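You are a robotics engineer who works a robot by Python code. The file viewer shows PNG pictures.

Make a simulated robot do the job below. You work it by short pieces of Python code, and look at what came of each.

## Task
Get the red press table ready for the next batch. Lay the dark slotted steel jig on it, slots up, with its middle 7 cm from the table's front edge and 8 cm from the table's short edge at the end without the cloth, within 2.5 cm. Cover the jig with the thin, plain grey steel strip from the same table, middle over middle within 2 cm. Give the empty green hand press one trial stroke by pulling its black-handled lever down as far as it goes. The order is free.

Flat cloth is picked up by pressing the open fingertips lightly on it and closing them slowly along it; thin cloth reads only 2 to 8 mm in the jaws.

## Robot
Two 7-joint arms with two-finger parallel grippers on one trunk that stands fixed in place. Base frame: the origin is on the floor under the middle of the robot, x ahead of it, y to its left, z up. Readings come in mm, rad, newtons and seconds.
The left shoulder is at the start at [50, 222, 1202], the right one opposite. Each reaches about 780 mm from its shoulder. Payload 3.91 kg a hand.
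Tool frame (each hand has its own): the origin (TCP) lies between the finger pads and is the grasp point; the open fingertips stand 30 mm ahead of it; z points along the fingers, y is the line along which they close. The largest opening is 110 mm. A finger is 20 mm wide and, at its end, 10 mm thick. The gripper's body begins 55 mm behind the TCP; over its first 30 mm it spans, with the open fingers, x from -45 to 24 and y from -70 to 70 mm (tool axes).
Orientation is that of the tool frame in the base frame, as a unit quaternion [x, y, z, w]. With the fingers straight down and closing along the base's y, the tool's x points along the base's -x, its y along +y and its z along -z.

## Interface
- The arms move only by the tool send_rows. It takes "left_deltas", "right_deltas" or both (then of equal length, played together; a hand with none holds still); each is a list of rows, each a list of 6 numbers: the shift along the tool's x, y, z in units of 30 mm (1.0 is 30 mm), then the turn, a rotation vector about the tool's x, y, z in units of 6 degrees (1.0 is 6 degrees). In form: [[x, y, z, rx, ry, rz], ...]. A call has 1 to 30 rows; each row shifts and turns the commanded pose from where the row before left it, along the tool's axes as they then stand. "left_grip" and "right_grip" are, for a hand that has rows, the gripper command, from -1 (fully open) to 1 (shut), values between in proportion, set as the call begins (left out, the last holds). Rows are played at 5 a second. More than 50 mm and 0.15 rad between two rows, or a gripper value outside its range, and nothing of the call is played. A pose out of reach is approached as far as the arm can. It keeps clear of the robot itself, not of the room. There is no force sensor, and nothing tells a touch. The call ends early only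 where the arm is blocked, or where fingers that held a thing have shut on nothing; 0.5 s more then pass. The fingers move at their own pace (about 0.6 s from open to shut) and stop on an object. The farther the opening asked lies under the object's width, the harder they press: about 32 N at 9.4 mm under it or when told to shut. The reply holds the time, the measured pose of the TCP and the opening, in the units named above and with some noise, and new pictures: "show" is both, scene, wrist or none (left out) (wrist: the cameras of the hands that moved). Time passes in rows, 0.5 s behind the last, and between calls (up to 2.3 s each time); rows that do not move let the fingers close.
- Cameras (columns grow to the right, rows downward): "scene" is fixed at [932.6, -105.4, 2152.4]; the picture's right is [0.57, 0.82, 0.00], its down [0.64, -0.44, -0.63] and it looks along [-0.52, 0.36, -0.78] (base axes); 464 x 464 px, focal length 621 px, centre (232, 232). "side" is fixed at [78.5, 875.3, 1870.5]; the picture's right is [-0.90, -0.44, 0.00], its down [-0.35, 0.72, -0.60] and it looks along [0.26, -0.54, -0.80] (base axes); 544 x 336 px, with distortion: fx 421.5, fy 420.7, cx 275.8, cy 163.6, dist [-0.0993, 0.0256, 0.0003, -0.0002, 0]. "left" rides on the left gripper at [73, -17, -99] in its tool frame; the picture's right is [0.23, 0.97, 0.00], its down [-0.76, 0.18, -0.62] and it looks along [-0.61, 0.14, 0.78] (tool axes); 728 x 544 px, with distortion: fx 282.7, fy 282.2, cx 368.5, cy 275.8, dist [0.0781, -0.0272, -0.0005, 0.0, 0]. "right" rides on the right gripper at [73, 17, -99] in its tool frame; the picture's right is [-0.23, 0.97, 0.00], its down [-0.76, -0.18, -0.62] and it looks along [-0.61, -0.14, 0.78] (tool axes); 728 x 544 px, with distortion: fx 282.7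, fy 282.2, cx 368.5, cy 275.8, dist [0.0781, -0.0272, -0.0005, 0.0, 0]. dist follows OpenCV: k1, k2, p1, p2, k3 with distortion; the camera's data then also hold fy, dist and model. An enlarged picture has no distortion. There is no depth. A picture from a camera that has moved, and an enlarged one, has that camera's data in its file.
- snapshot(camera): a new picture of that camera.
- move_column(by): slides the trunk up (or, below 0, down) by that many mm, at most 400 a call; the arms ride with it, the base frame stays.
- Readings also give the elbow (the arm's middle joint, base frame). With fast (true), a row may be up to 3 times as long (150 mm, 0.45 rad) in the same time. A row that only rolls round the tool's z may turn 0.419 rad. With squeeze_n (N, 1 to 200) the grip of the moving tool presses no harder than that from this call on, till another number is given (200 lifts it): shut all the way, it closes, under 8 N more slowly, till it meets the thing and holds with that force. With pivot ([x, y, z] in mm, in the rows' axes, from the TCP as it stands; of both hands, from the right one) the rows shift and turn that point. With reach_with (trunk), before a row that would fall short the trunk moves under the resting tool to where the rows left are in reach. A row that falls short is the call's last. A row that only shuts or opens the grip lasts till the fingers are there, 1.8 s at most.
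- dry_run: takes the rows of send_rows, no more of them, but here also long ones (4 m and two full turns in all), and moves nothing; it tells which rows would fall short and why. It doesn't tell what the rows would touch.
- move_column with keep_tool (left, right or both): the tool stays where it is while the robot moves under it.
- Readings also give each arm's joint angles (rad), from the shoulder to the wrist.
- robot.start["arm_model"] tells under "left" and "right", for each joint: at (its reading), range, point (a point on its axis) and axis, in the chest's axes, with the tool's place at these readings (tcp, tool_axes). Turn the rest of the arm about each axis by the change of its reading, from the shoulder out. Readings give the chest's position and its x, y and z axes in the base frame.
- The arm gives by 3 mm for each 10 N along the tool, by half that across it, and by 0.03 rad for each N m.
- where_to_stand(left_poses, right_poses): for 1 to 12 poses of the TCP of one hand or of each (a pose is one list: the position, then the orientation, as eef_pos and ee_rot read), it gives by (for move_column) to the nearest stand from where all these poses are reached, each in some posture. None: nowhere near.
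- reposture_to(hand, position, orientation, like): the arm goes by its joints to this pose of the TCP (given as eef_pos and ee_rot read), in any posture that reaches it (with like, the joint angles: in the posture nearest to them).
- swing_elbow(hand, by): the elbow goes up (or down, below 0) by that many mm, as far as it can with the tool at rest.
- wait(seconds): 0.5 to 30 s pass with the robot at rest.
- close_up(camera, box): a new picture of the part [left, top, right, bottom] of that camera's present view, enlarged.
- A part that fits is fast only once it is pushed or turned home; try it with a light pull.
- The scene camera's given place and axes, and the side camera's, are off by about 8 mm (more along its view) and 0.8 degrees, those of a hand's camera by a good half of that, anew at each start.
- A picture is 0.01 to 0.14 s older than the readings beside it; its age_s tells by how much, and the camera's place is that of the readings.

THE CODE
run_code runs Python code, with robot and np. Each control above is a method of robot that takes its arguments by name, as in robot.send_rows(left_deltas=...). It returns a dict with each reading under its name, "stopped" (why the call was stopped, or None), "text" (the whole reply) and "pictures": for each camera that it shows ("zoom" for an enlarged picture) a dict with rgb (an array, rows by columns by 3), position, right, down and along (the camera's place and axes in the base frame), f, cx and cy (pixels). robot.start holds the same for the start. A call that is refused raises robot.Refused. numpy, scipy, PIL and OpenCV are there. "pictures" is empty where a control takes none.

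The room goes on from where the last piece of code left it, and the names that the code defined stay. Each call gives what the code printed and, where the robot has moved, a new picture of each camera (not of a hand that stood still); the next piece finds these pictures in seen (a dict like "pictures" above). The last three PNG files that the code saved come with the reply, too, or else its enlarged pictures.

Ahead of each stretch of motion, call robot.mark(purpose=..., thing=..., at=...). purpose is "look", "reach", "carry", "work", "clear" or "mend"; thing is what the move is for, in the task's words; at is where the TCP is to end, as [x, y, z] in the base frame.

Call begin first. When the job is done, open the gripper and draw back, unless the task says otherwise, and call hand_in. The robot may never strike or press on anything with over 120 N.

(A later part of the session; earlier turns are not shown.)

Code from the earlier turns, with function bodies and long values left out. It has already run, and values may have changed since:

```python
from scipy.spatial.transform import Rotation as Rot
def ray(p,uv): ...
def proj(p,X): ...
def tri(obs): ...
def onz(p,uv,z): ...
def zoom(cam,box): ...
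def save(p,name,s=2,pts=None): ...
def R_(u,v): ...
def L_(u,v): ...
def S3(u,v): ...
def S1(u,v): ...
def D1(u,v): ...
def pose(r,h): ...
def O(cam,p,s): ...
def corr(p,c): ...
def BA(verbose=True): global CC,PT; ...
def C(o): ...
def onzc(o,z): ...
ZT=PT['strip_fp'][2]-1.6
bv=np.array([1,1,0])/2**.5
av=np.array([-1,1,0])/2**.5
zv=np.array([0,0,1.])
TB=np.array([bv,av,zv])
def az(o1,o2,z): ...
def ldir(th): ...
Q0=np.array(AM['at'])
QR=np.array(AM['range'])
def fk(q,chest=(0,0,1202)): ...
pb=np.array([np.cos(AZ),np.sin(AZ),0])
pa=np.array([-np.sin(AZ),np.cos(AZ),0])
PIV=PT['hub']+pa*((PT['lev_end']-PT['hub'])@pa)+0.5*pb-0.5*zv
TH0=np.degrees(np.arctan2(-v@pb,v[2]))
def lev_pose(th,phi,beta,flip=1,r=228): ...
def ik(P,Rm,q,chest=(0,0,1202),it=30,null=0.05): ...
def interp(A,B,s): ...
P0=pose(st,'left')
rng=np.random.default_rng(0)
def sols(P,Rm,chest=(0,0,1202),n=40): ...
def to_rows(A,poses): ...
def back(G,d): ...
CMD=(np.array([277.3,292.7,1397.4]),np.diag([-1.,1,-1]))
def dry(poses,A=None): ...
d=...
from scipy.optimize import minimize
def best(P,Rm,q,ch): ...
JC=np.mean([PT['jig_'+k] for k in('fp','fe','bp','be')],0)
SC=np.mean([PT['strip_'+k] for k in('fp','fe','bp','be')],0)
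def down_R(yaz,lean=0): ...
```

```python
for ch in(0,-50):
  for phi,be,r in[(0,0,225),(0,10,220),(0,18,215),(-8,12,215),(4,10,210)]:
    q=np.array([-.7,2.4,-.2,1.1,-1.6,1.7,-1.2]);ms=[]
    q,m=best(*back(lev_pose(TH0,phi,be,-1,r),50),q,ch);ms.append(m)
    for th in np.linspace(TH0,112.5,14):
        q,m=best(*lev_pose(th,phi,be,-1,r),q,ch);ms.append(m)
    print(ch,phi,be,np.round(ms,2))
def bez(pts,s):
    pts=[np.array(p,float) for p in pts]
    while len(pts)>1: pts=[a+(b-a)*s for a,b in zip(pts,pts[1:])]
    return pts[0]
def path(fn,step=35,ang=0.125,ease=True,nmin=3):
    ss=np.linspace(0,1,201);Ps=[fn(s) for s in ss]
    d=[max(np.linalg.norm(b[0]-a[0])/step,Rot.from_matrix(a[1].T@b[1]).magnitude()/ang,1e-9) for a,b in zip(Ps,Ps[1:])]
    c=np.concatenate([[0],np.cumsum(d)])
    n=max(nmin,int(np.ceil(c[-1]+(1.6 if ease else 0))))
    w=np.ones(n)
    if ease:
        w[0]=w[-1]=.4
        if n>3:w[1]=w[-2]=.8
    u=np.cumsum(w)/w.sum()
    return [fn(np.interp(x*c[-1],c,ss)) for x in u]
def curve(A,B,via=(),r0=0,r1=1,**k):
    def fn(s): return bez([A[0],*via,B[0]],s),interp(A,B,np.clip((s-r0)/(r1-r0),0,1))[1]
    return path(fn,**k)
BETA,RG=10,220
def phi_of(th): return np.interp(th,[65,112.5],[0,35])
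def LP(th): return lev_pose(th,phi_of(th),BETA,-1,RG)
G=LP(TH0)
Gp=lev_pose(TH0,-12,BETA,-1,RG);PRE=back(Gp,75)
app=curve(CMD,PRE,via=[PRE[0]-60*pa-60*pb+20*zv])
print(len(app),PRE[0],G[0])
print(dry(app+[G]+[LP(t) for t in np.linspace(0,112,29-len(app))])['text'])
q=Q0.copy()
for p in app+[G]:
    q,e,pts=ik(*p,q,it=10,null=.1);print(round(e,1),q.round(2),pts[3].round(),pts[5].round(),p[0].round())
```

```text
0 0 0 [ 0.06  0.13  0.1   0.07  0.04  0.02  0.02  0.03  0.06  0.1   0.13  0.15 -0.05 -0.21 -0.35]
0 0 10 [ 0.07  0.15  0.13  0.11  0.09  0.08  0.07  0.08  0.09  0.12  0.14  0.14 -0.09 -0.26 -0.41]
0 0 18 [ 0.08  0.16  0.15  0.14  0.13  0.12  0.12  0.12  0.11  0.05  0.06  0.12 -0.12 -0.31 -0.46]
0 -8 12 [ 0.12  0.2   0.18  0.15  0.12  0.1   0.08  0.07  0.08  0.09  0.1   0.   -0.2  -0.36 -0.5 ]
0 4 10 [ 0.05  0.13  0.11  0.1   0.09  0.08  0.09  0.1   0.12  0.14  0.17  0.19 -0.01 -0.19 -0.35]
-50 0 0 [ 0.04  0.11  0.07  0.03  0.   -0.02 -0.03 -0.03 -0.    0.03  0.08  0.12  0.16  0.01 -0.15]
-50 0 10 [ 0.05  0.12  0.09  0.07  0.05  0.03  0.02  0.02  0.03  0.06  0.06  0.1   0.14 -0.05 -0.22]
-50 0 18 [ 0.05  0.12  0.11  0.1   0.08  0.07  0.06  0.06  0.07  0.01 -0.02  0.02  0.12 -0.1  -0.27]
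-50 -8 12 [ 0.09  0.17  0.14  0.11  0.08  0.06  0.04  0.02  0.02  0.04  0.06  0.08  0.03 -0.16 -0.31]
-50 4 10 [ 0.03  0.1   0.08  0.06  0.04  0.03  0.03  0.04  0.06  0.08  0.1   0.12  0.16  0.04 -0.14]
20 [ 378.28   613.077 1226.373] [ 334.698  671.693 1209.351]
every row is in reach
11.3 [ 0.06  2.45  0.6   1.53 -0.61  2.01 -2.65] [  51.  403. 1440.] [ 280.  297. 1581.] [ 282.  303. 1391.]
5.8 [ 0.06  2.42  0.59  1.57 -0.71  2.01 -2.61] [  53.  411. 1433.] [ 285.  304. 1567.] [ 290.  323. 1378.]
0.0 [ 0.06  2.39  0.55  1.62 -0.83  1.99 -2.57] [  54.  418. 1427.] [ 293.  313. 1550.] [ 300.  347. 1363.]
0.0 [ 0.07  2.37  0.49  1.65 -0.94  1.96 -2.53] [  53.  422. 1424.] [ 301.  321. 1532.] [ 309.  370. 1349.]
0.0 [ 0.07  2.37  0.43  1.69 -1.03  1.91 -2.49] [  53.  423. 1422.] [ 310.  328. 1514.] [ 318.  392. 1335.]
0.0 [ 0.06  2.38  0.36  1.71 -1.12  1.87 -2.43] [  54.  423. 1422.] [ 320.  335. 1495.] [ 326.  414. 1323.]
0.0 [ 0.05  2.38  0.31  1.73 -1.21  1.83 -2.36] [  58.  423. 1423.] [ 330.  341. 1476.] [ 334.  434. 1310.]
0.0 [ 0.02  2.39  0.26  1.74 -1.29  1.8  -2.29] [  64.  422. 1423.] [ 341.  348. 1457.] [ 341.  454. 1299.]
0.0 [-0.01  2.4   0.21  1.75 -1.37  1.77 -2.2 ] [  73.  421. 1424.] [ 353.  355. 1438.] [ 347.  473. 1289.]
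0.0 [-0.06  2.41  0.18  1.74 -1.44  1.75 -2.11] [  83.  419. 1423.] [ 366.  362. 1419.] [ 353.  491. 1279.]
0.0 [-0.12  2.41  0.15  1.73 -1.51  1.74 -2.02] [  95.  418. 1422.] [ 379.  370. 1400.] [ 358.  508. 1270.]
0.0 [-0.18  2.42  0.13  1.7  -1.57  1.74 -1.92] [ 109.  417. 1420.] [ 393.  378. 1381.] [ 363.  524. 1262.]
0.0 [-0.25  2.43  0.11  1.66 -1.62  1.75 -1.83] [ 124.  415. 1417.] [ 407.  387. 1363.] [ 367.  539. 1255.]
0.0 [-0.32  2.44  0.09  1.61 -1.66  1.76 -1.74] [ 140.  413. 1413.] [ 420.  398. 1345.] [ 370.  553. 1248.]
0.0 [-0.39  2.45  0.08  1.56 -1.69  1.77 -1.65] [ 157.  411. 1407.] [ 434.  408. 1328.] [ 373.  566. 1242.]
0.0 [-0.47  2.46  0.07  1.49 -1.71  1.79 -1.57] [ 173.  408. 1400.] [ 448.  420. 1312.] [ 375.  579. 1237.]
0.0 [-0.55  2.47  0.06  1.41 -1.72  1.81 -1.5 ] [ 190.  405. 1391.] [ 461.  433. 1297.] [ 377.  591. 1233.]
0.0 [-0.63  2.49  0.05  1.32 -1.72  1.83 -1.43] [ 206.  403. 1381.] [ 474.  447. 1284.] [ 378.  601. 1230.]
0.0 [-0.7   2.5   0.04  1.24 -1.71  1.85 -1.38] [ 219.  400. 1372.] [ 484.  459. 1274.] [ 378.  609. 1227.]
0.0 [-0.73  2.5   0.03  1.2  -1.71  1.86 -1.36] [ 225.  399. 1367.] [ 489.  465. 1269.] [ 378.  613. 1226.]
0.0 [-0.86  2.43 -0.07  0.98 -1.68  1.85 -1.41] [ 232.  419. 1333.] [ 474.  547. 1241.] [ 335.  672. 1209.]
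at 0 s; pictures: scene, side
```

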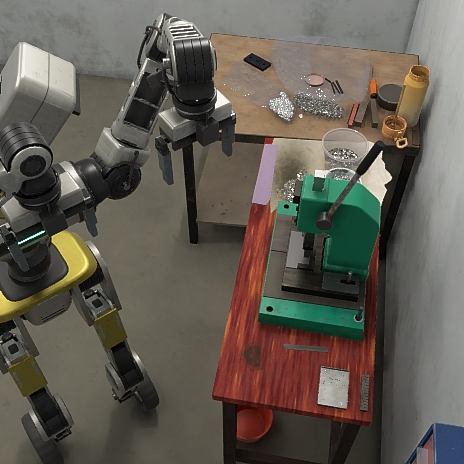

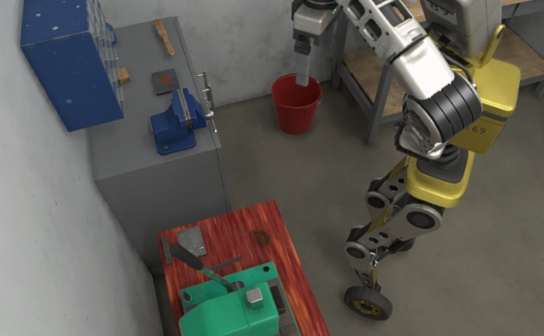

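```python
LOG=[]
def gw(w): return float(np.clip(1-2*w/110,-1,1))
def go(poses,grip=None,show=None,**k):
    global CMD,LAST
    for i in range(0,len(poses),30):
        ps=poses[i:i+30];kw=dict(k)
        if grip is not None: kw['left_grip']=grip
        if show and i+30>=len(poses): kw['show']=show
        r=robot.send_rows(left_deltas=to_rows(CMD,ps),**kw)
        CMD=ps[-1];LAST=r;LOG.append(r)
        rep(r)
        if r['stopped']: print(r['text']);break
    return r
def rep(r):
    P,Rm=pose(r,'left')
    print('t',r['t'],'pos',P,'err',(P-CMD[0]).round(1),'rot err',np.degrees(Rot.from_matrix(CMD[1].T@Rm).as_rotvec()).round(2),'w',r['left_width'],'q',np.round(r['left_joint angles'],2),'chest',r['chest position'][2],'stopped',r['stopped'])
robot.mark(purpose='reach',thing='black-handled lever of the green hand press',at=G[0].tolist())
r=go(app,grip=gw(70))
print(r['text'])
```

```text
t 4.6 pos [ 378.3  611.9 1225.8] err [ 0.  -1.2 -0.6] rot err [0.04 0.14 0.06] w 69.9 q [-0.73  2.5   0.04  1.2  -1.7   1.86 -1.37] chest 1200.7 stopped None
t: 4.6
left_eef_pos: [378.3, 611.9, 1225.8]
left_ee_rot: [0.639, -0.455, -0.591, -0.191]
left_width: 69.9
left_joint angles: [-0.73, 2.505, 0.035, 1.203, -1.705, 1.861, -1.367]
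left_elbow: [224.5, 399.4, 1367.5]
right_eef_pos: [278.7, 22.3, 1364.5]
right_ee_rot: [0.001, 1.0, 0.003, -0.001]
right_width: 110.0
right_joint angles: [2.37, 0.096, -1.286, 1.323, -0.801, 2.012, -1.611]
right_elbow: [254.2, -232.8, 1421.2]
left joints allow a turn about the tool's z of: [1.571, -4.363]
trunk travel left (down, up): [-444.0, 38.0]
chest position: [-0.5, -0.0, 1200.7]
chest axes: [[1.0, 0.0, 0.0001], [0.0, 1.0, 0.0], [-0.0001, 0.0, 1.0]]
at 5 s; pictures: scene, left, side
```

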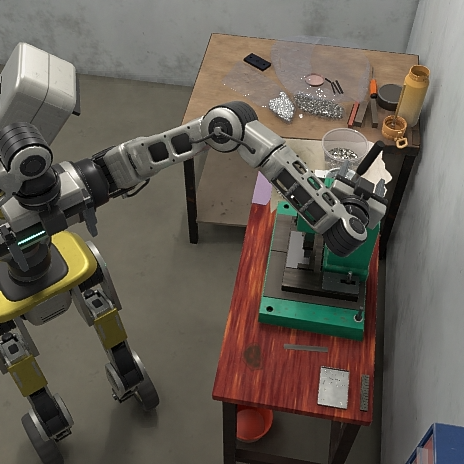

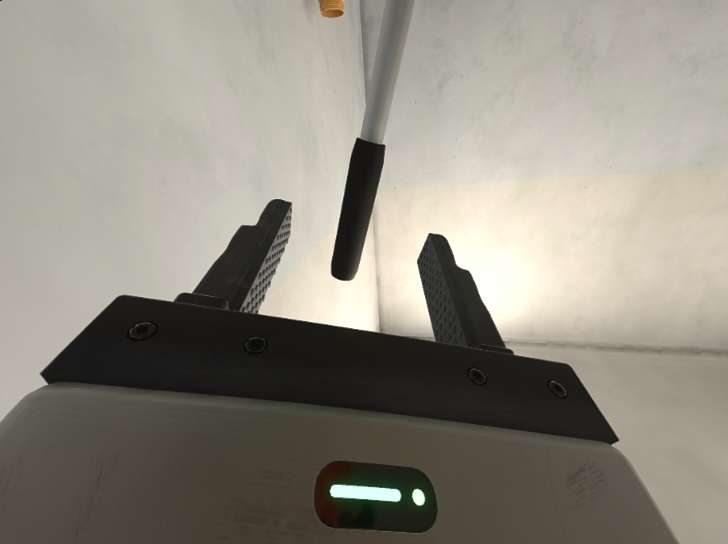

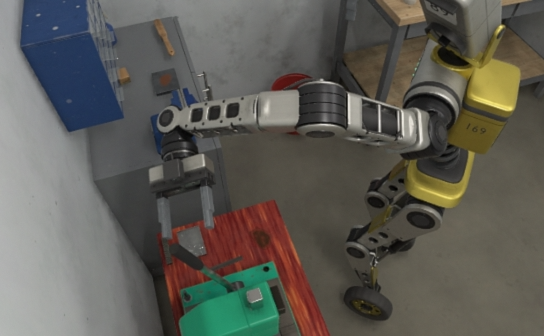

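```python
ZL5=zoom('left',[180,0,580,300])
pc=corr(ZL5,CC['left'])
pts=[PIV+ldir(TH0)*r+s*ldir(TH0+90) for r,w in((150,7),(170,7),(200,11),(220,11),(250,11),(276.6,10)) for s in(-w,0,w)]
save(ZL5,'a.png',1.5,[proj(pc,X) for X in pts])
```

```text
at 5 s; pictures: a.png
```

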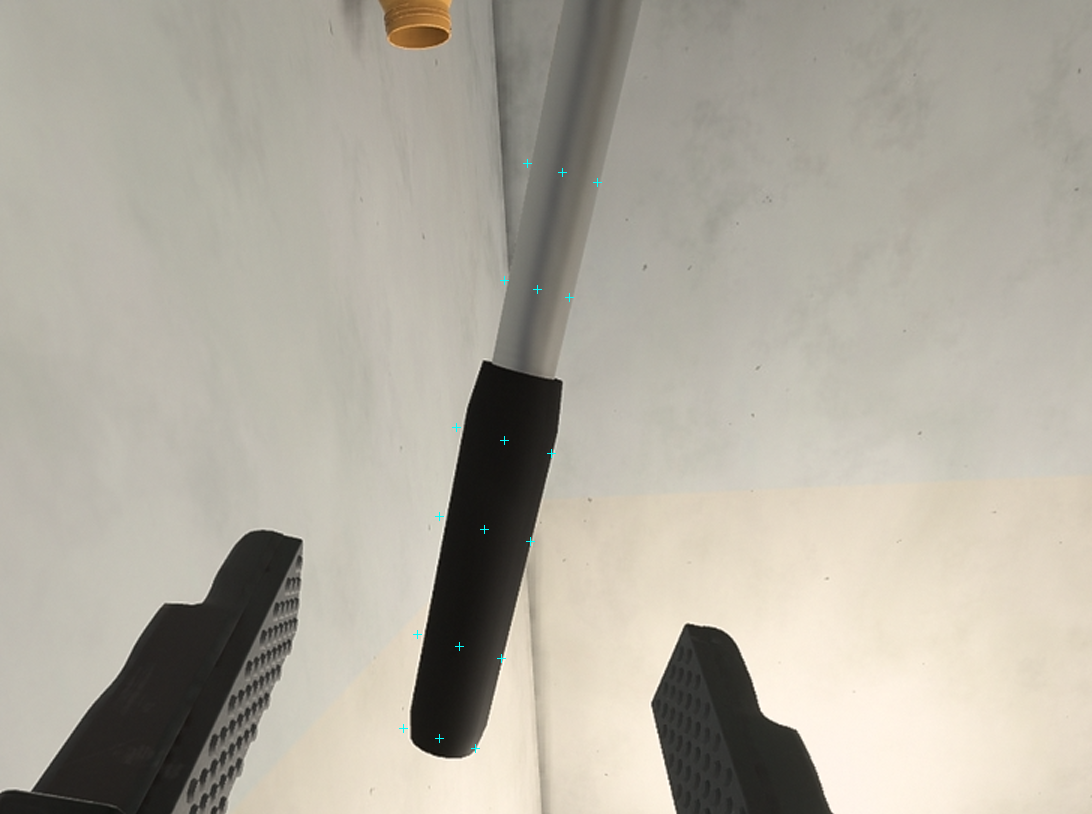

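```python
sg=np.sign(proj(pc,PIV+ldir(TH0)*220+ldir(TH0+90))[0]-proj(pc,PIV+ldir(TH0)*220)[0]);print(sg)
THS=TH0+0.3*sg
G=LP(THS)
go(curve(CMD,G,step=25))
r=go([CMD],grip=1)
def lev_state(r):
    v=np.array(r['left_eef_pos'])-PIV
    return np.degrees(np.arctan2(-v@pb,v[2])),np.hypot(v@pb,v[2]),v@pa
print(lev_state(r))
```

```text
1.0
t 6.1 pos [ 333.5  671.3 1209.8] err [-0.4  0.4  0.1] rot err [-0.01  0.05  0.04] w 69.9 q [-0.85  2.41 -0.05  0.99 -1.7   1.87 -1.41] chest 1200.7 stopped None
t 6.8 pos [ 334.2  671.6 1210.5] err [0.3 0.7 0.8] rot err [-0.16 -0.19  0.04] w 19.1 q [-0.86  2.41 -0.05  0.98 -1.7   1.87 -1.41] chest 1200.7 stopped None
(np.float64(-17.215242265229172), np.float64(220.9724442764714), np.float64(0.28676389576192013))
at 7 s; pictures: scene, left, side
```

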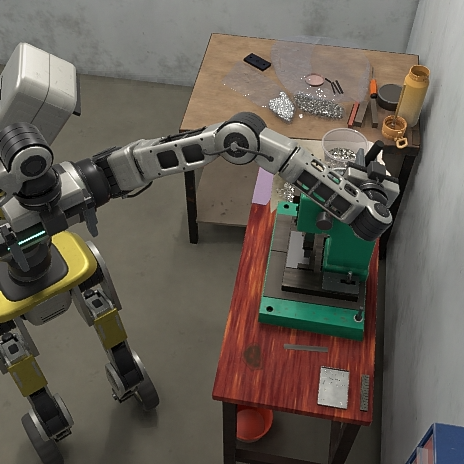

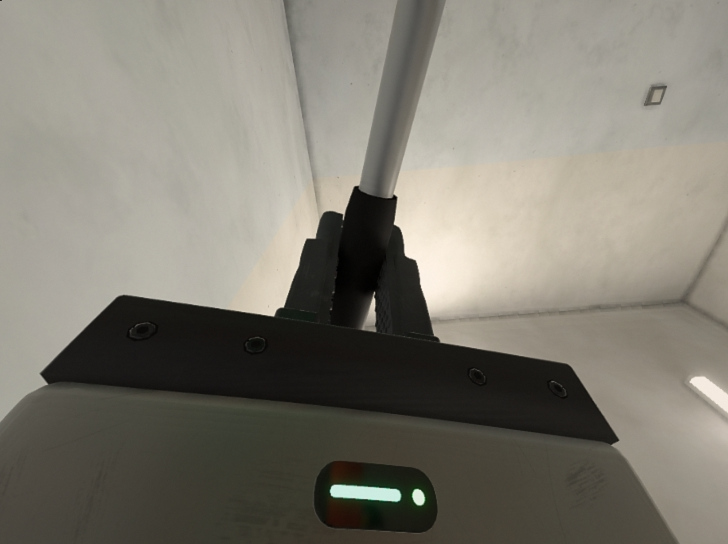

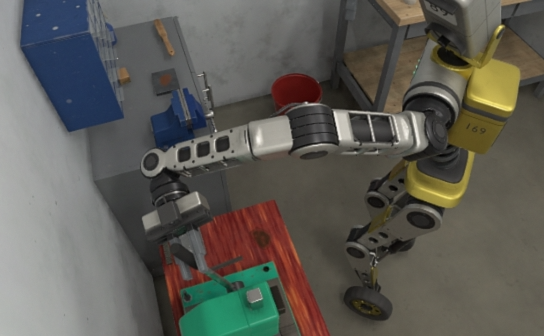

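```python
TH=THS
def arc(th1,step=20,**k):
    global TH
    t0=TH;ps=path(lambda s:LP(t0+(th1-t0)*s),step=step,**k)
    r=go(ps);TH=th1;print('cmd',th1,'meas',np.round(lev_state(r),2));return r
robot.mark(purpose='work',thing='black-handled lever of the green hand press',at=LP(75)[0].tolist())
r=arc(25)
def ramlook():
    global ZA,ZB
    ZA=zoom('side',[150,225,290,325]);ZB=zoom('scene',[280,205,360,285])
    save(ZA,'a.png',2,[proj(corr(ZA,CC['side']),PT['ram_fc']-zv*d) for d in(0,10,20,30)])
    save(ZB,'b.png',2,[proj(corr(ZB,CC['scene']),PT['bar_b']-zv*d) for d in(0,10,20,30)])
ramlook()
```

```text
t 9.3 pos [ 223.5  560.1 1197.2] err [ 0.9  0.9 -1.6] rot err [ 0.25  0.02 -0.34] w 19.1 q [-0.24  2.42 -0.29  1.98 -1.69  2.01 -0.16] chest 1202.2 stopped None
cmd 25 meas [ 24.88 218.01  -0.  ]
at 9 s; pictures: scene, left, side, a.png, b.png
```

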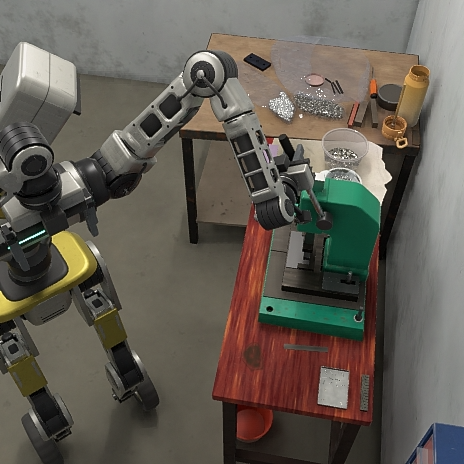

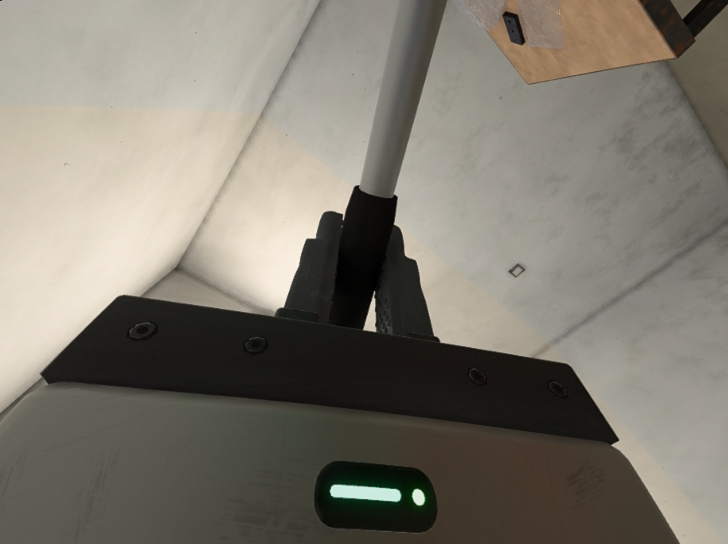

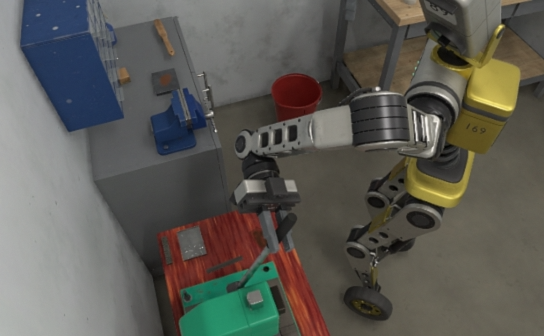

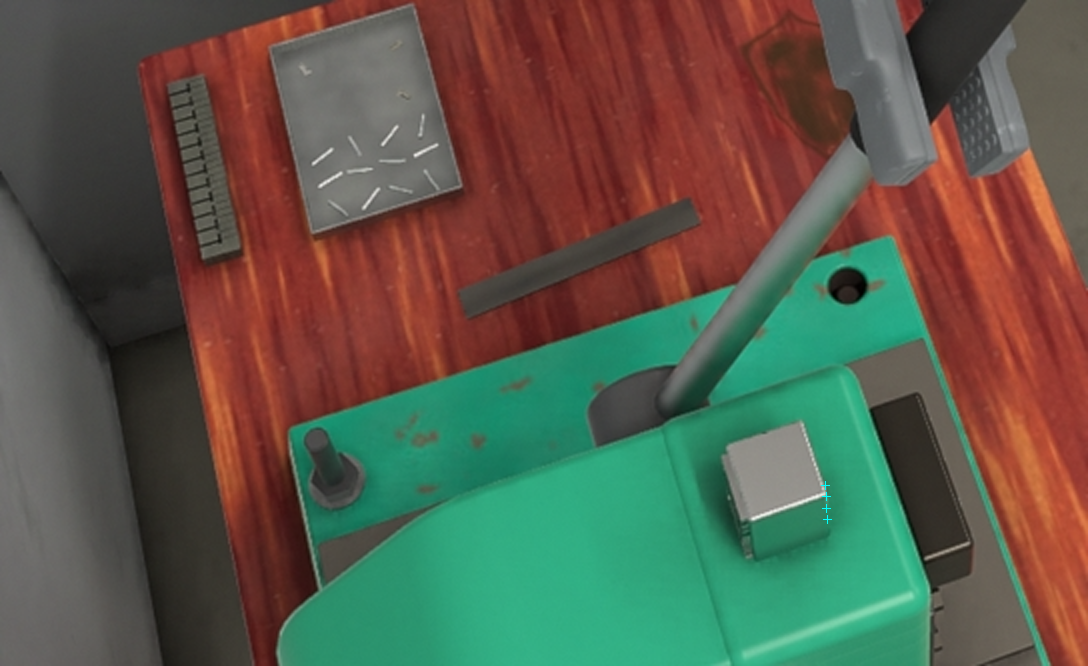

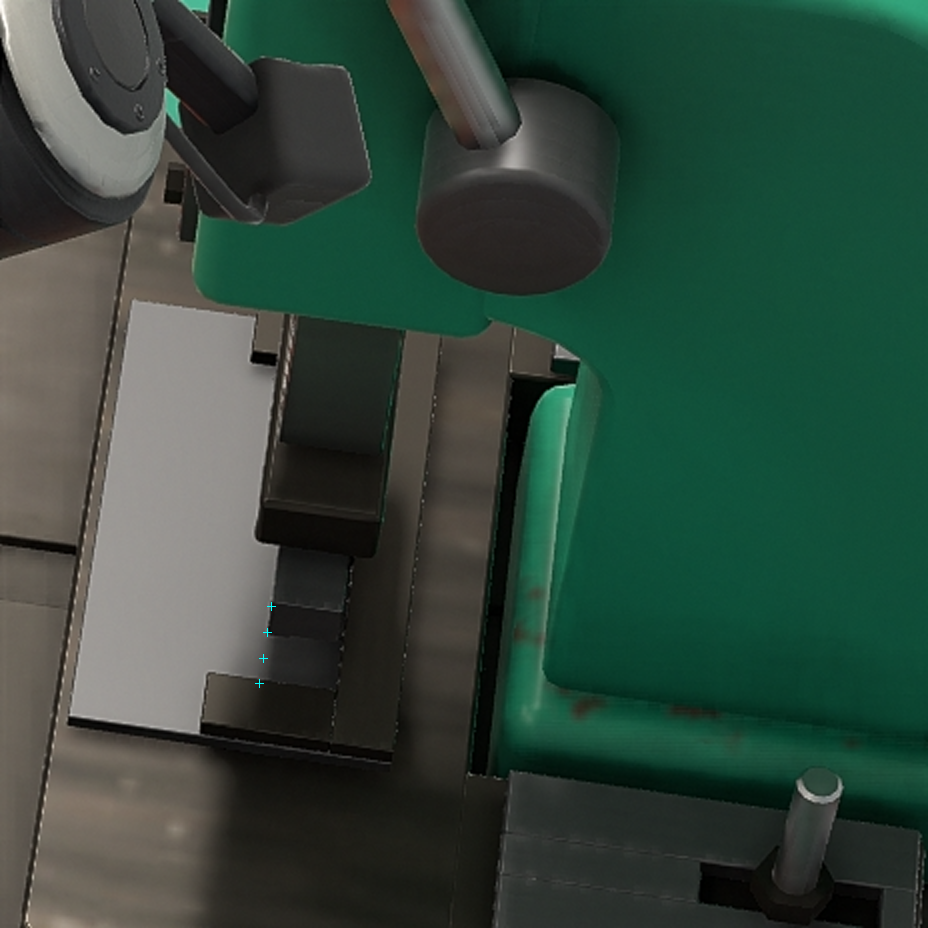

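```python
PIV=PIV+2.0*pb
v=G[0]-PIV;RG=np.hypot(v@pb,v[2])+0.3;THS=np.degrees(np.arctan2(-v@pb,v[2]))
v=CMD[0]-PIV;TH=np.degrees(np.arctan2(-v@pb,v[2]));print(RG,THS,TH)
def phi_of(th): return np.interp(th,[80,110],[0,30])
d=dry([LP(t) for t in np.linspace(28,106,27)]);print(d['text'])
if 'every' in d['text']:
    r=arc(60);ramlook()
```

```text
219.71998929391413 -16.608538637702146 25.470251891906933
every row is in reach
t 11.6 pos [ 154.3  493.7 1108.7] err [-1.   2.  -0.6] rot err [ 0.16 -0.07 -0.38] w 19.1 q [-0.5   2.4  -0.26  2.37 -1.59  1.95  1.04] chest 1202.9 stopped None
cmd 60 meas [ 60.04 218.84   2.14]
at 12 s; pictures: scene, left, side, a.png, b.png
```

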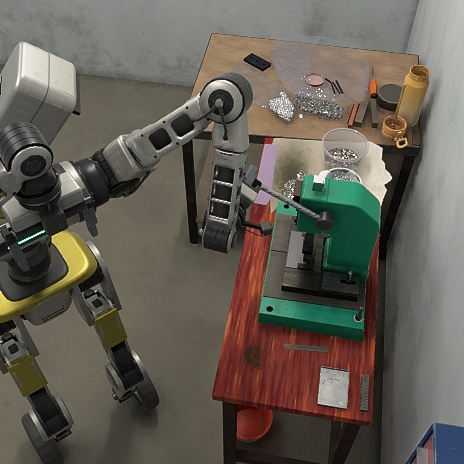

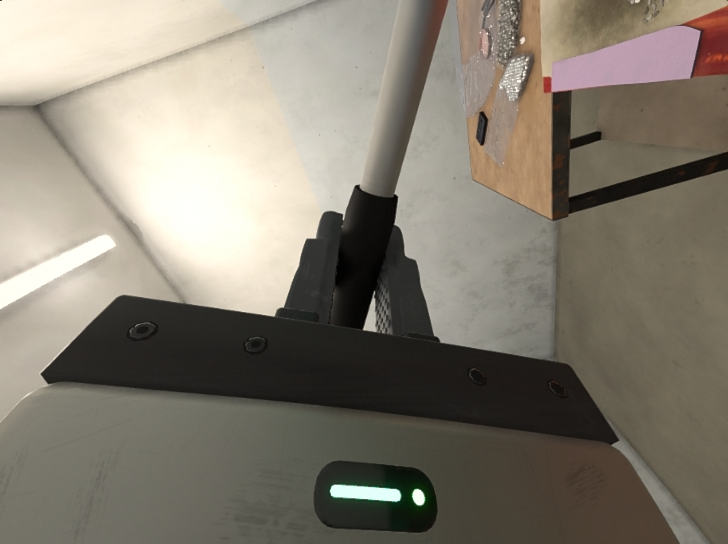

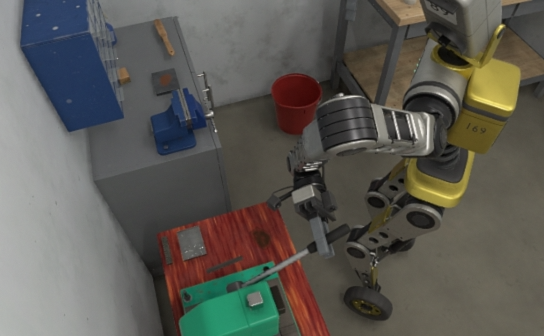

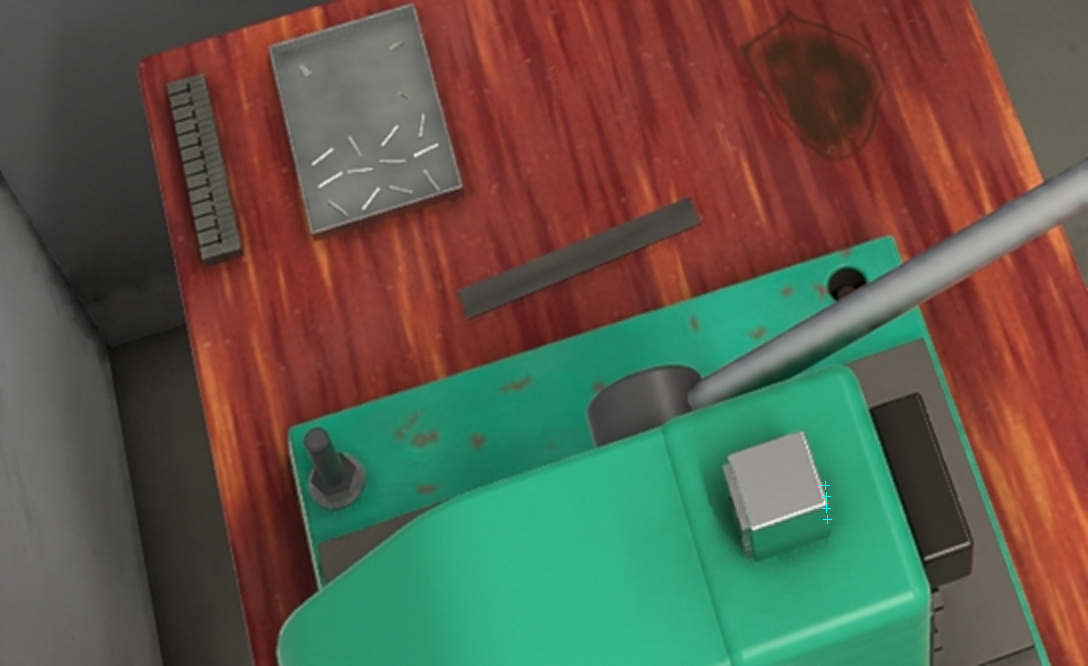

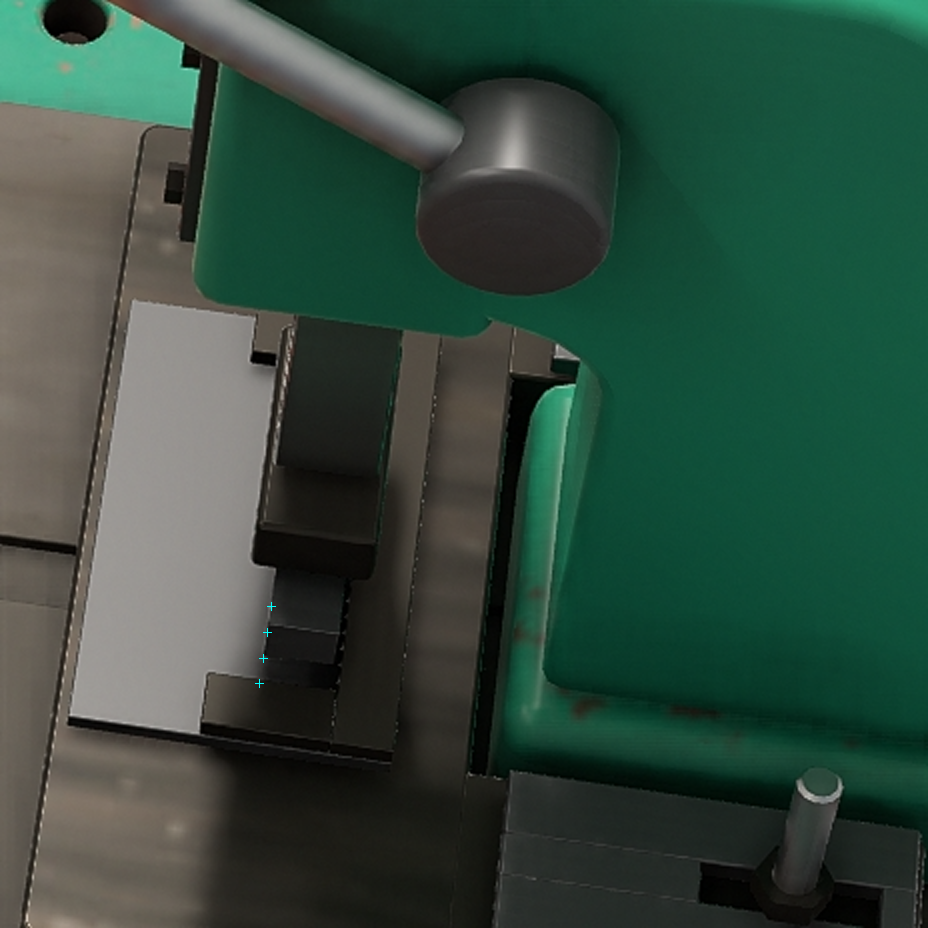

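```python
def LP(th):
    P,Rm=lev_pose(th,phi_of(th),BETA,-1,RG)
    return P+pa*2.0*(np.sin(np.radians(th))+.29)/1.155,Rm
def feel(thmax):
    global TH
    while TH<thmax-.1:
        TH+=2.5
        r=go([LP(TH)]);s=lev_state(r);print('   cmd',TH,'meas',np.round(s,2))
        if r['stopped'] or TH-s[0]>0.6 or r['left_width']>20.2: break
    return r
r=feel(90);ramlook()
```

```text
t 12.1 pos [ 151.7  489.8 1101.9] err [ 1.1 -0.1  1. ] rot err [ 0.12 -0.   -0.04] w 19.1 q [-0.54  2.38 -0.25  2.37 -1.6   1.95  1.12] chest 1204.0 stopped None
   cmd 62.5 meas [ 62.18 219.58   1.23]
t 12.6 pos [ 148.7  487.6 1092.2] err [ 1.1  0.7 -0.1] rot err [-0.06 -0.05 -0.02] w 19.1 q [-0.59  2.37 -0.23  2.38 -1.6   1.96  1.2 ] chest 1204.0 stopped None
   cmd 65.0 meas [ 64.88 218.54   1.8 ]
t 13.1 pos [ 147.   484.1 1084.2] err [ 2.1 -0.1  0.7] rot err [ 0.19 -0.   -0.11] w 19.1 q [-0.64  2.35 -0.21  2.38 -1.6   1.96  1.29] chest 1204.0 stopped None
   cmd 67.5 meas [ 67.19 218.66   0.54]
t 13.7 pos [ 142.3  479.9 1075.2] err [-0.1 -1.8  0.6] rot err [ 0.01  0.03 -0.16] w 19.1 q [-0.71  2.38 -0.19  2.37 -1.58  1.92  1.38] chest 1203.7 stopped None
   cmd 70.0 meas [ 69.97 221.23   0.9 ]
t 14.4 pos [ 141.7  479.7 1066.2] err [1.5 0.1 0.7] rot err [ 0.    0.05 -0.15] w 19.1 q [-0.77  2.37 -0.17  2.37 -1.59  1.92  1.45] chest 1203.8 stopped None
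   cmd 72.5 meas [ 72.24 218.85   1.19]
t 15.1 pos [ 139.7  476.8 1056.8] err [ 1.4 -0.9  0.5] rot err [-0.    0.07 -0.13] w 19.1 q [-0.83  2.36 -0.14  2.35 -1.59  1.92  1.53] chest 1203.8 stopped None
   cmd 75.0 meas [ 74.85 219.51   0.56]
t 15.6 pos [ 139.9  475.3 1047.9] err [ 3.2 -0.8  0.9] rot err [ 0.16 -0.01 -0.1 ] w 19.1 q [-0.89  2.35 -0.11  2.34 -1.59  1.92  1.61] chest 1203.8 stopped None
   cmd 77.5 meas [ 77.17 218.25  -0.65]
t 16.3 pos [ 137.   472.8 1038. ] err [ 1.7 -2.   0.4] rot err [ 0.08  0.05 -0.3 ] w 19.1 q [-0.95  2.35 -0.08  2.32 -1.59  1.91  1.68] chest 1203.7 stopped None
   cmd 80.0 meas [ 79.9  220.02  -0.36]
t 16.8 pos [ 135.9  472.2 1028.2] err [ 1.6 -1.6  0.1] rot err [ 0.76 -0.37  0.02] w 19.2 q [-0.97  2.34 -0.07  2.31 -1.6   1.9   1.73] chest 1203.8 stopped None
   cmd 82.5 meas [ 82.48 219.71  -0.  ]
t 17.5 pos [ 136.3  471.7 1027.3] err [ 2.7 -1.3  8.7] rot err [ 1.07 -0.08  1.18] w 19.3 q [-0.96  2.32 -0.07  2.32 -1.61  1.88  1.75] chest 1202.4 stopped None
   cmd 85.0 meas [ 82.71 219.67  -0.64]
at 17 s; pictures: scene, left, side, a.png, b.png
```

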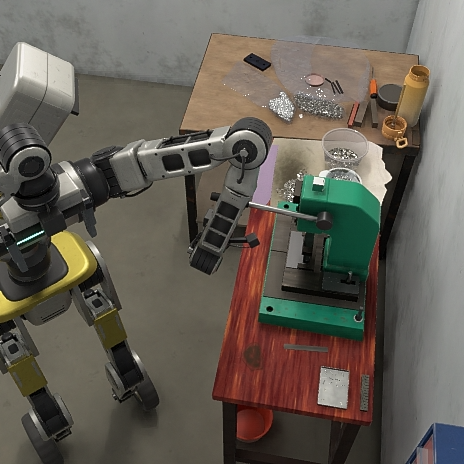

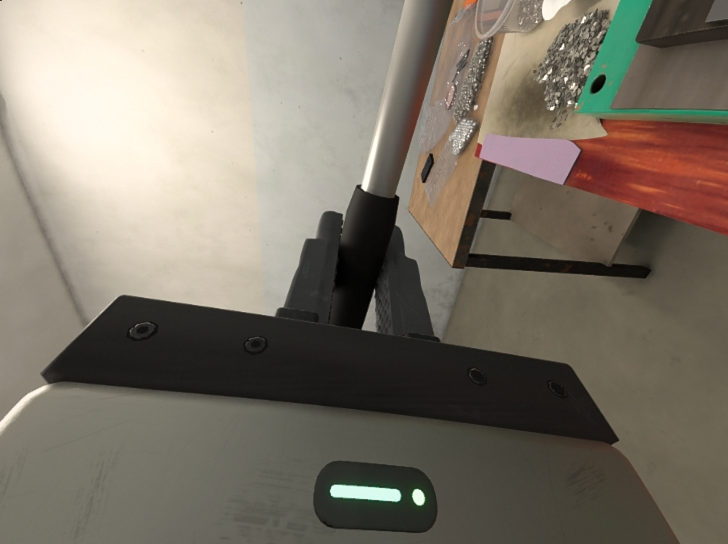

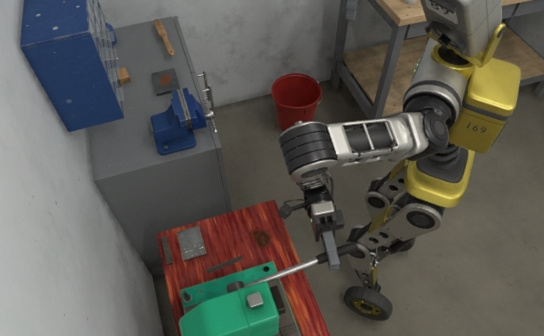

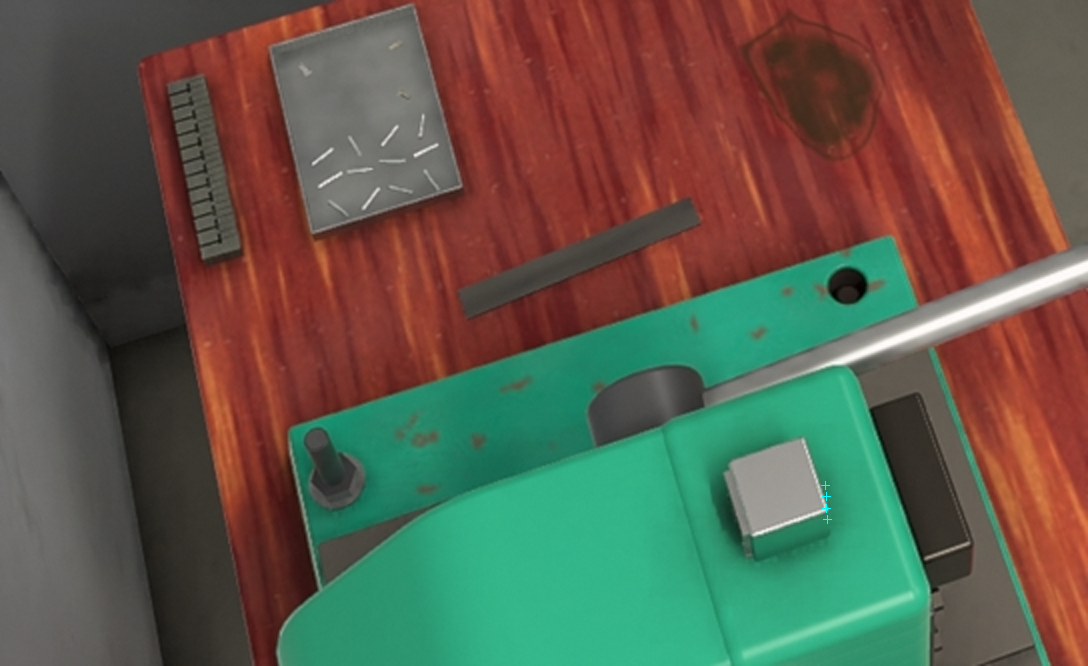

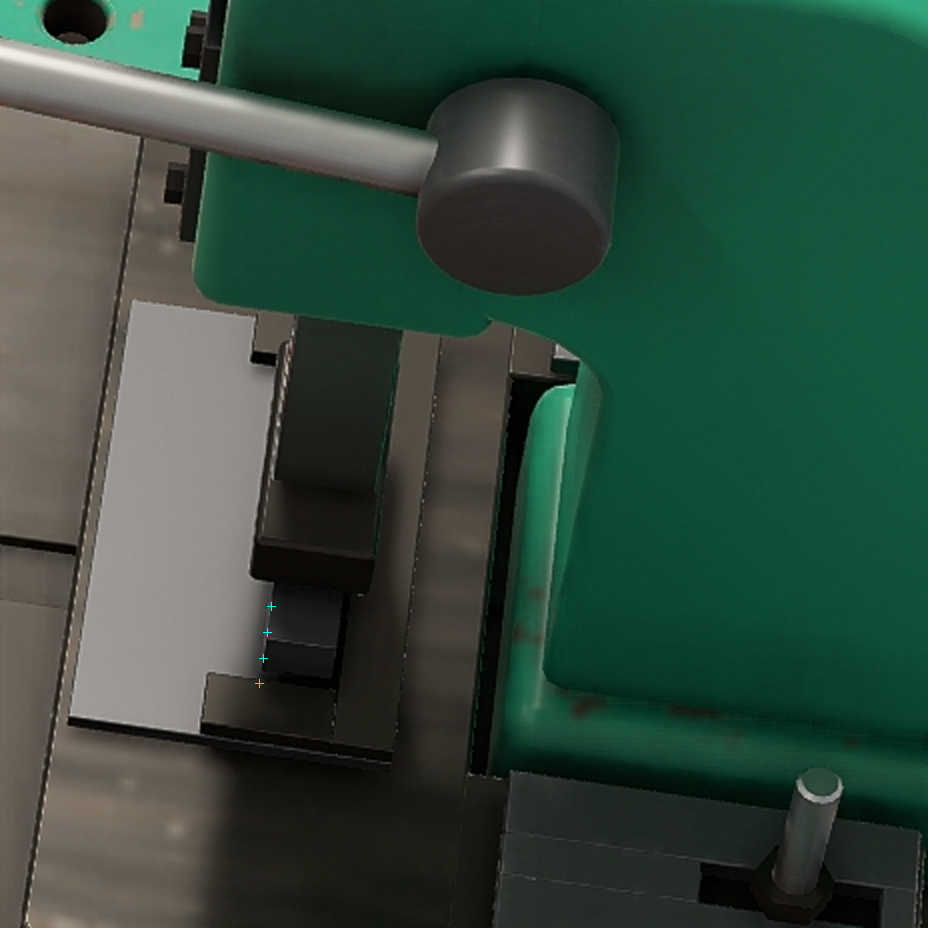

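```python
robot.mark(purpose='work',thing='black-handled lever of the green hand press',at=LP(THS)[0].tolist())
r=go([LP(83),LP(81.3),LP(81.3)],grip=gw(34));TH=81.3;print(lev_state(r))
Z=zoom('left',[200,60,560,330]);save(Z,'a.png',1)
```

```text
t 18.3 pos [ 133.6  474.3 1032.3] err [-1.2  0.1 -0.4] rot err [ 0.06 -0.16  0.  ] w 35.2 q [-0.95  2.34 -0.08  2.32 -1.6   1.9   1.7 ] chest 1202.0 stopped None
(np.float64(81.4230312487243), np.float64(220.4188772615911), np.float64(3.1112744483986474))
at 18 s; pictures: scene, left, side, a.png
```

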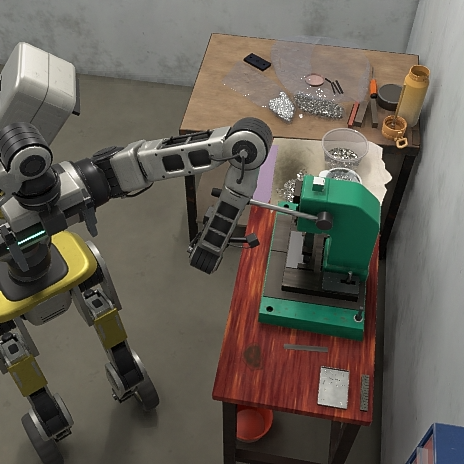

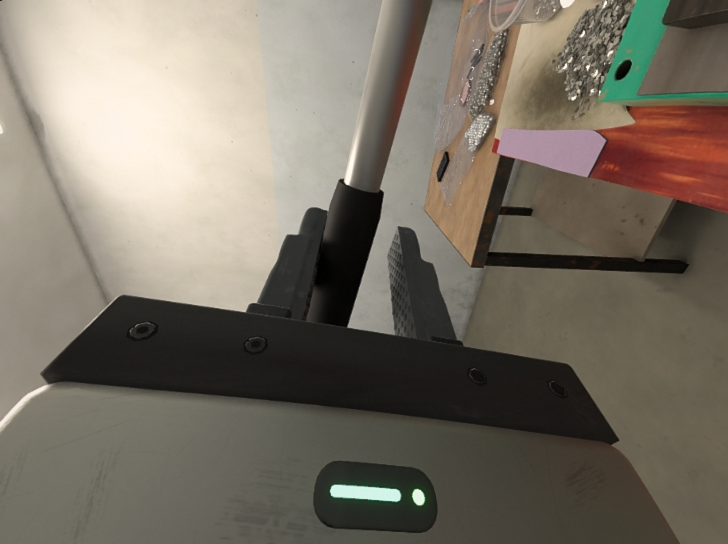

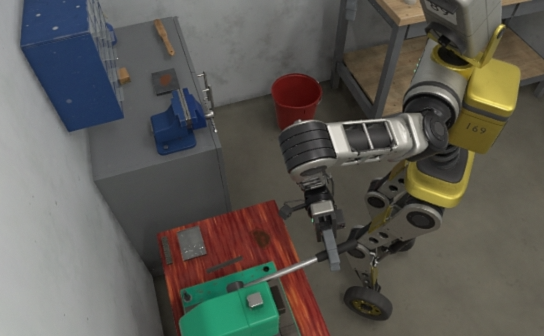

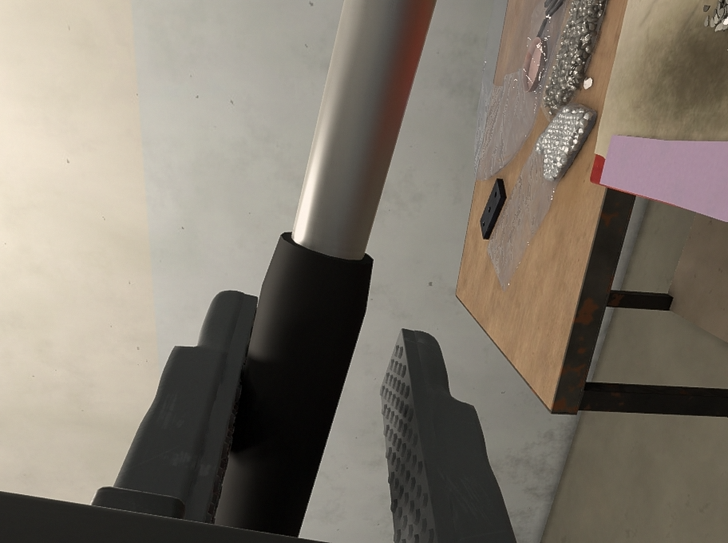

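```python
def LP(th): return lev_pose(th,phi_of(th),BETA,-1,RG)
r=arc(THS,step=26)
```

```text
t 22.0 pos [ 332.9  670.  1211.2] err [-1.1 -1.   1.2] rot err [0.23 0.24 0.03] w 34.4 q [-0.85  2.46 -0.15  1.01 -1.6   1.81 -1.39] chest 1202.1 stopped None
cmd -16.608538637702146 meas [-16.16 220.48   0.08]
at 22 s; pictures: scene, left, side
```

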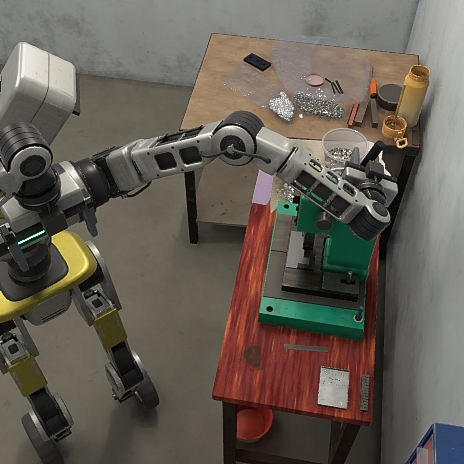

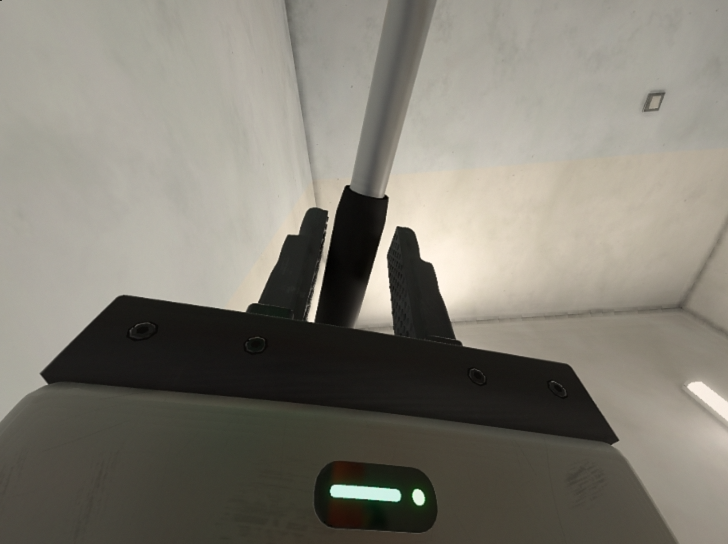

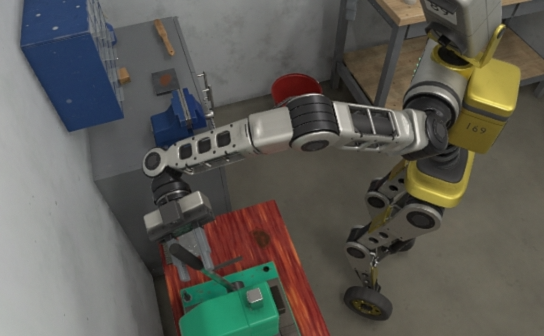

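```python
LEAN=23;DROP=340
def jig_pose(c,yaz=135,clear=0.8):
    Rm=down_R(yaz,LEAN);fw=-down_R(yaz)[:,0]
    corner=np.array([c[0],c[1],ZT+clear])-6*fw
    return corner-10*Rm[:,0]-30*Rm[:,2],Rm
def up(G,d): return G[0]+zv*d,G[1]
TGT=(437+70)*bv+(-118+80)*av
JG=jig_pose(JC);JPRE=up(back(JG,45),25);JPL=jig_pose(TGT)
sd=PT['strip_bp']+PT['strip_be']-PT['strip_fp']-PT['strip_fe'];SAZ=np.degrees(np.arctan2(sd[1],sd[0]))
SG=(np.array([SC[0],SC[1],ZT+30]),down_R(SAZ+90));SPL=(TGT+zv*(ZT+38),down_R(225))
print(ZT,JC,TGT,SAZ,JG[0],JPRE[0])
B=up(JPRE,DROP)
OUT=back(lev_pose(THS,-4,BETA,-1,RG),60)
out=curve(CMD,OUT,step=30)
tr=curve(OUT,B,via=[OUT[0]-70*pa])
print(len(out),len(tr))
print(dry([OUT]+tr)['text'])
seq=[JG,up(JG,40),up(JPL,40),JPL,up(JPL,50),up(SG,50),SG,up(SG,50),up(SPL,40),SPL,up(SPL,100)]
print(dry([OUT]+tr[1::2]+[B]+[up(p,DROP) for p in seq])['text'])
q=np.array(LAST['left_joint angles'])
for p in [OUT]+tr+[up(p,DROP) for p in seq]:
    q,e,pts=ik(*p,q,it=15,null=.1);print(round(e,1),q.round(2),(TB@pts[3]).round(),(TB@pts[5]).round(),(TB@p[0]).round())
```

```text
718.718523912991 [599.96  530.751 726.65 ] [385.373 331.633   0.   ] 49.72616541312466 [593.937 524.728 751.041] [581.504 512.295 817.464]
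4 15
every row is in reach
every row is in reach
0.0 [-0.87  2.54 -0.03  1.   -1.61  1.87 -1.4 ] [ 454.   99. 1345.] [ 707.   -7. 1256.] [ 710.  179. 1221.]
0.0 [-0.84  2.53 -0.    1.04 -1.63  1.87 -1.41] [ 451.  105. 1349.] [ 701.  -10. 1262.] [ 710.  175. 1221.]
0.0 [-0.79  2.51  0.04  1.1  -1.65  1.84 -1.43] [ 447.  114. 1358.] [ 690.  -16. 1272.] [ 710.  166. 1221.]
0.0 [-0.73  2.49  0.08  1.16 -1.66  1.8  -1.47] [ 442.  125. 1366.] [ 677.  -21. 1284.] [ 711.  154. 1219.]
0.0 [-0.69  2.47  0.13  1.21 -1.67  1.76 -1.52] [ 438.  134. 1371.] [ 666.  -26. 1295.] [ 713.  141. 1218.]
0.0 [-0.66  2.45  0.18  1.24 -1.67  1.72 -1.57] [ 436.  143. 1373.] [ 658.  -29. 1306.] [ 716.  127. 1215.]
0.0 [-0.64  2.43  0.23  1.26 -1.66  1.67 -1.63] [ 435.  150. 1374.] [ 651.  -32. 1316.] [ 719.  112. 1212.]
0.0 [-0.63  2.41  0.28  1.26 -1.65  1.63 -1.69] [ 435.  155. 1373.] [ 647.  -34. 1324.] [ 723.   96. 1208.]
0.0 [-0.63  2.39  0.33  1.26 -1.62  1.57 -1.76] [ 436.  159. 1370.] [ 646.  -35. 1331.] [ 728.   79. 1203.]
0.0 [-0.65  2.37  0.38  1.24 -1.59  1.52 -1.83] [ 439.  161. 1366.] [ 648.  -36. 1336.] [ 734.   61. 1197.]
0.0 [-0.67  2.36  0.43  1.2  -1.55  1.46 -1.92] [ 442.  160. 1361.] [ 652.  -38. 1340.] [ 740.   42. 1191.]
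0.0 [-0.71  2.36  0.48  1.15 -1.49  1.4  -2.01] [ 447.  156. 1354.] [ 659.  -39. 1341.] [ 747.   22. 1184.]
0.0 [-0.77  2.36  0.54  1.09 -1.42  1.35 -2.12] [ 452.  150. 1347.] [ 668.  -41. 1341.] [ 754.    1. 1177.]
0.0 [-0.84  2.37  0.59  1.   -1.34  1.3  -2.24] [ 458.  139. 1337.] [ 681.  -44. 1338.] [ 763.  -21. 1168.]
0.0 [-0.91  2.39  0.64  0.9  -1.26  1.27 -2.35] [ 463.  127. 1328.] [ 693.  -47. 1335.] [ 770.  -40. 1161.]
0.0 [-0.94  2.4   0.66  0.85 -1.21  1.25 -2.42] [ 465.  120. 1323.] [ 699.  -49. 1332.] [ 773.  -49. 1157.]
0.0 [-1.09  2.41  0.64  0.8  -1.16  1.11 -2.43] [ 476.  108. 1294.] [ 717.  -49. 1266.] [ 791.  -49. 1091.]
0.0 [-1.04  2.44  0.64  0.73 -1.14  1.2  -2.48] [ 471.  103. 1306.] [ 717.  -49. 1306.] [ 791.  -49. 1131.]
0.0 [-0.26  2.21  0.42  2.21 -1.43  1.31 -1.47] [ 404.  242. 1374.] [ 424.  -38. 1306.] [ 498.  -38. 1131.]
0.0 [-0.36  2.19  0.4   2.25 -1.55  1.25 -1.38] [ 418.  234. 1362.] [ 424.  -38. 1266.] [ 498.  -38. 1091.]
0.0 [-0.26  2.19  0.45  2.19 -1.41  1.35 -1.49] [ 404.  244. 1372.] [ 424.  -38. 1316.] [ 498.  -38. 1141.]
0.0 [-0.46  2.1   0.37  1.37 -1.08  1.52 -2.27] [ 433.  240. 1333.] [ 648.   48. 1329.] [ 648.   48. 1139.]
0.0 [-0.52  2.06  0.32  1.43 -1.11  1.4  -2.25] [ 439.  243. 1319.] [ 648.   48. 1279.] [ 648.   48. 1089.]
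0.0 [-0.45  2.11  0.34  1.37 -1.06  1.51 -2.28] [ 431.  239. 1337.] [ 648.   48. 1329.] [ 648.   48. 1139.]
0.0 [-0.27  2.33  0.26  1.9  -0.89  1.27 -0.36] [ 395.  218. 1399.] [ 507.  -38. 1327.] [ 507.  -38. 1137.]
0.0 [-0.37  2.25  0.3   1.95 -1.01  1.23 -0.28] [ 415.  221. 1374.] [ 507.  -38. 1287.] [ 507.  -38. 1097.]
0.0 [-0.25  2.29  0.43  1.79 -0.88  1.51 -0.34] [ 395.  228. 1393.] [ 507.  -38. 1387.] [ 507.  -38. 1197.]
at 22 s; pictures: scene, side
```

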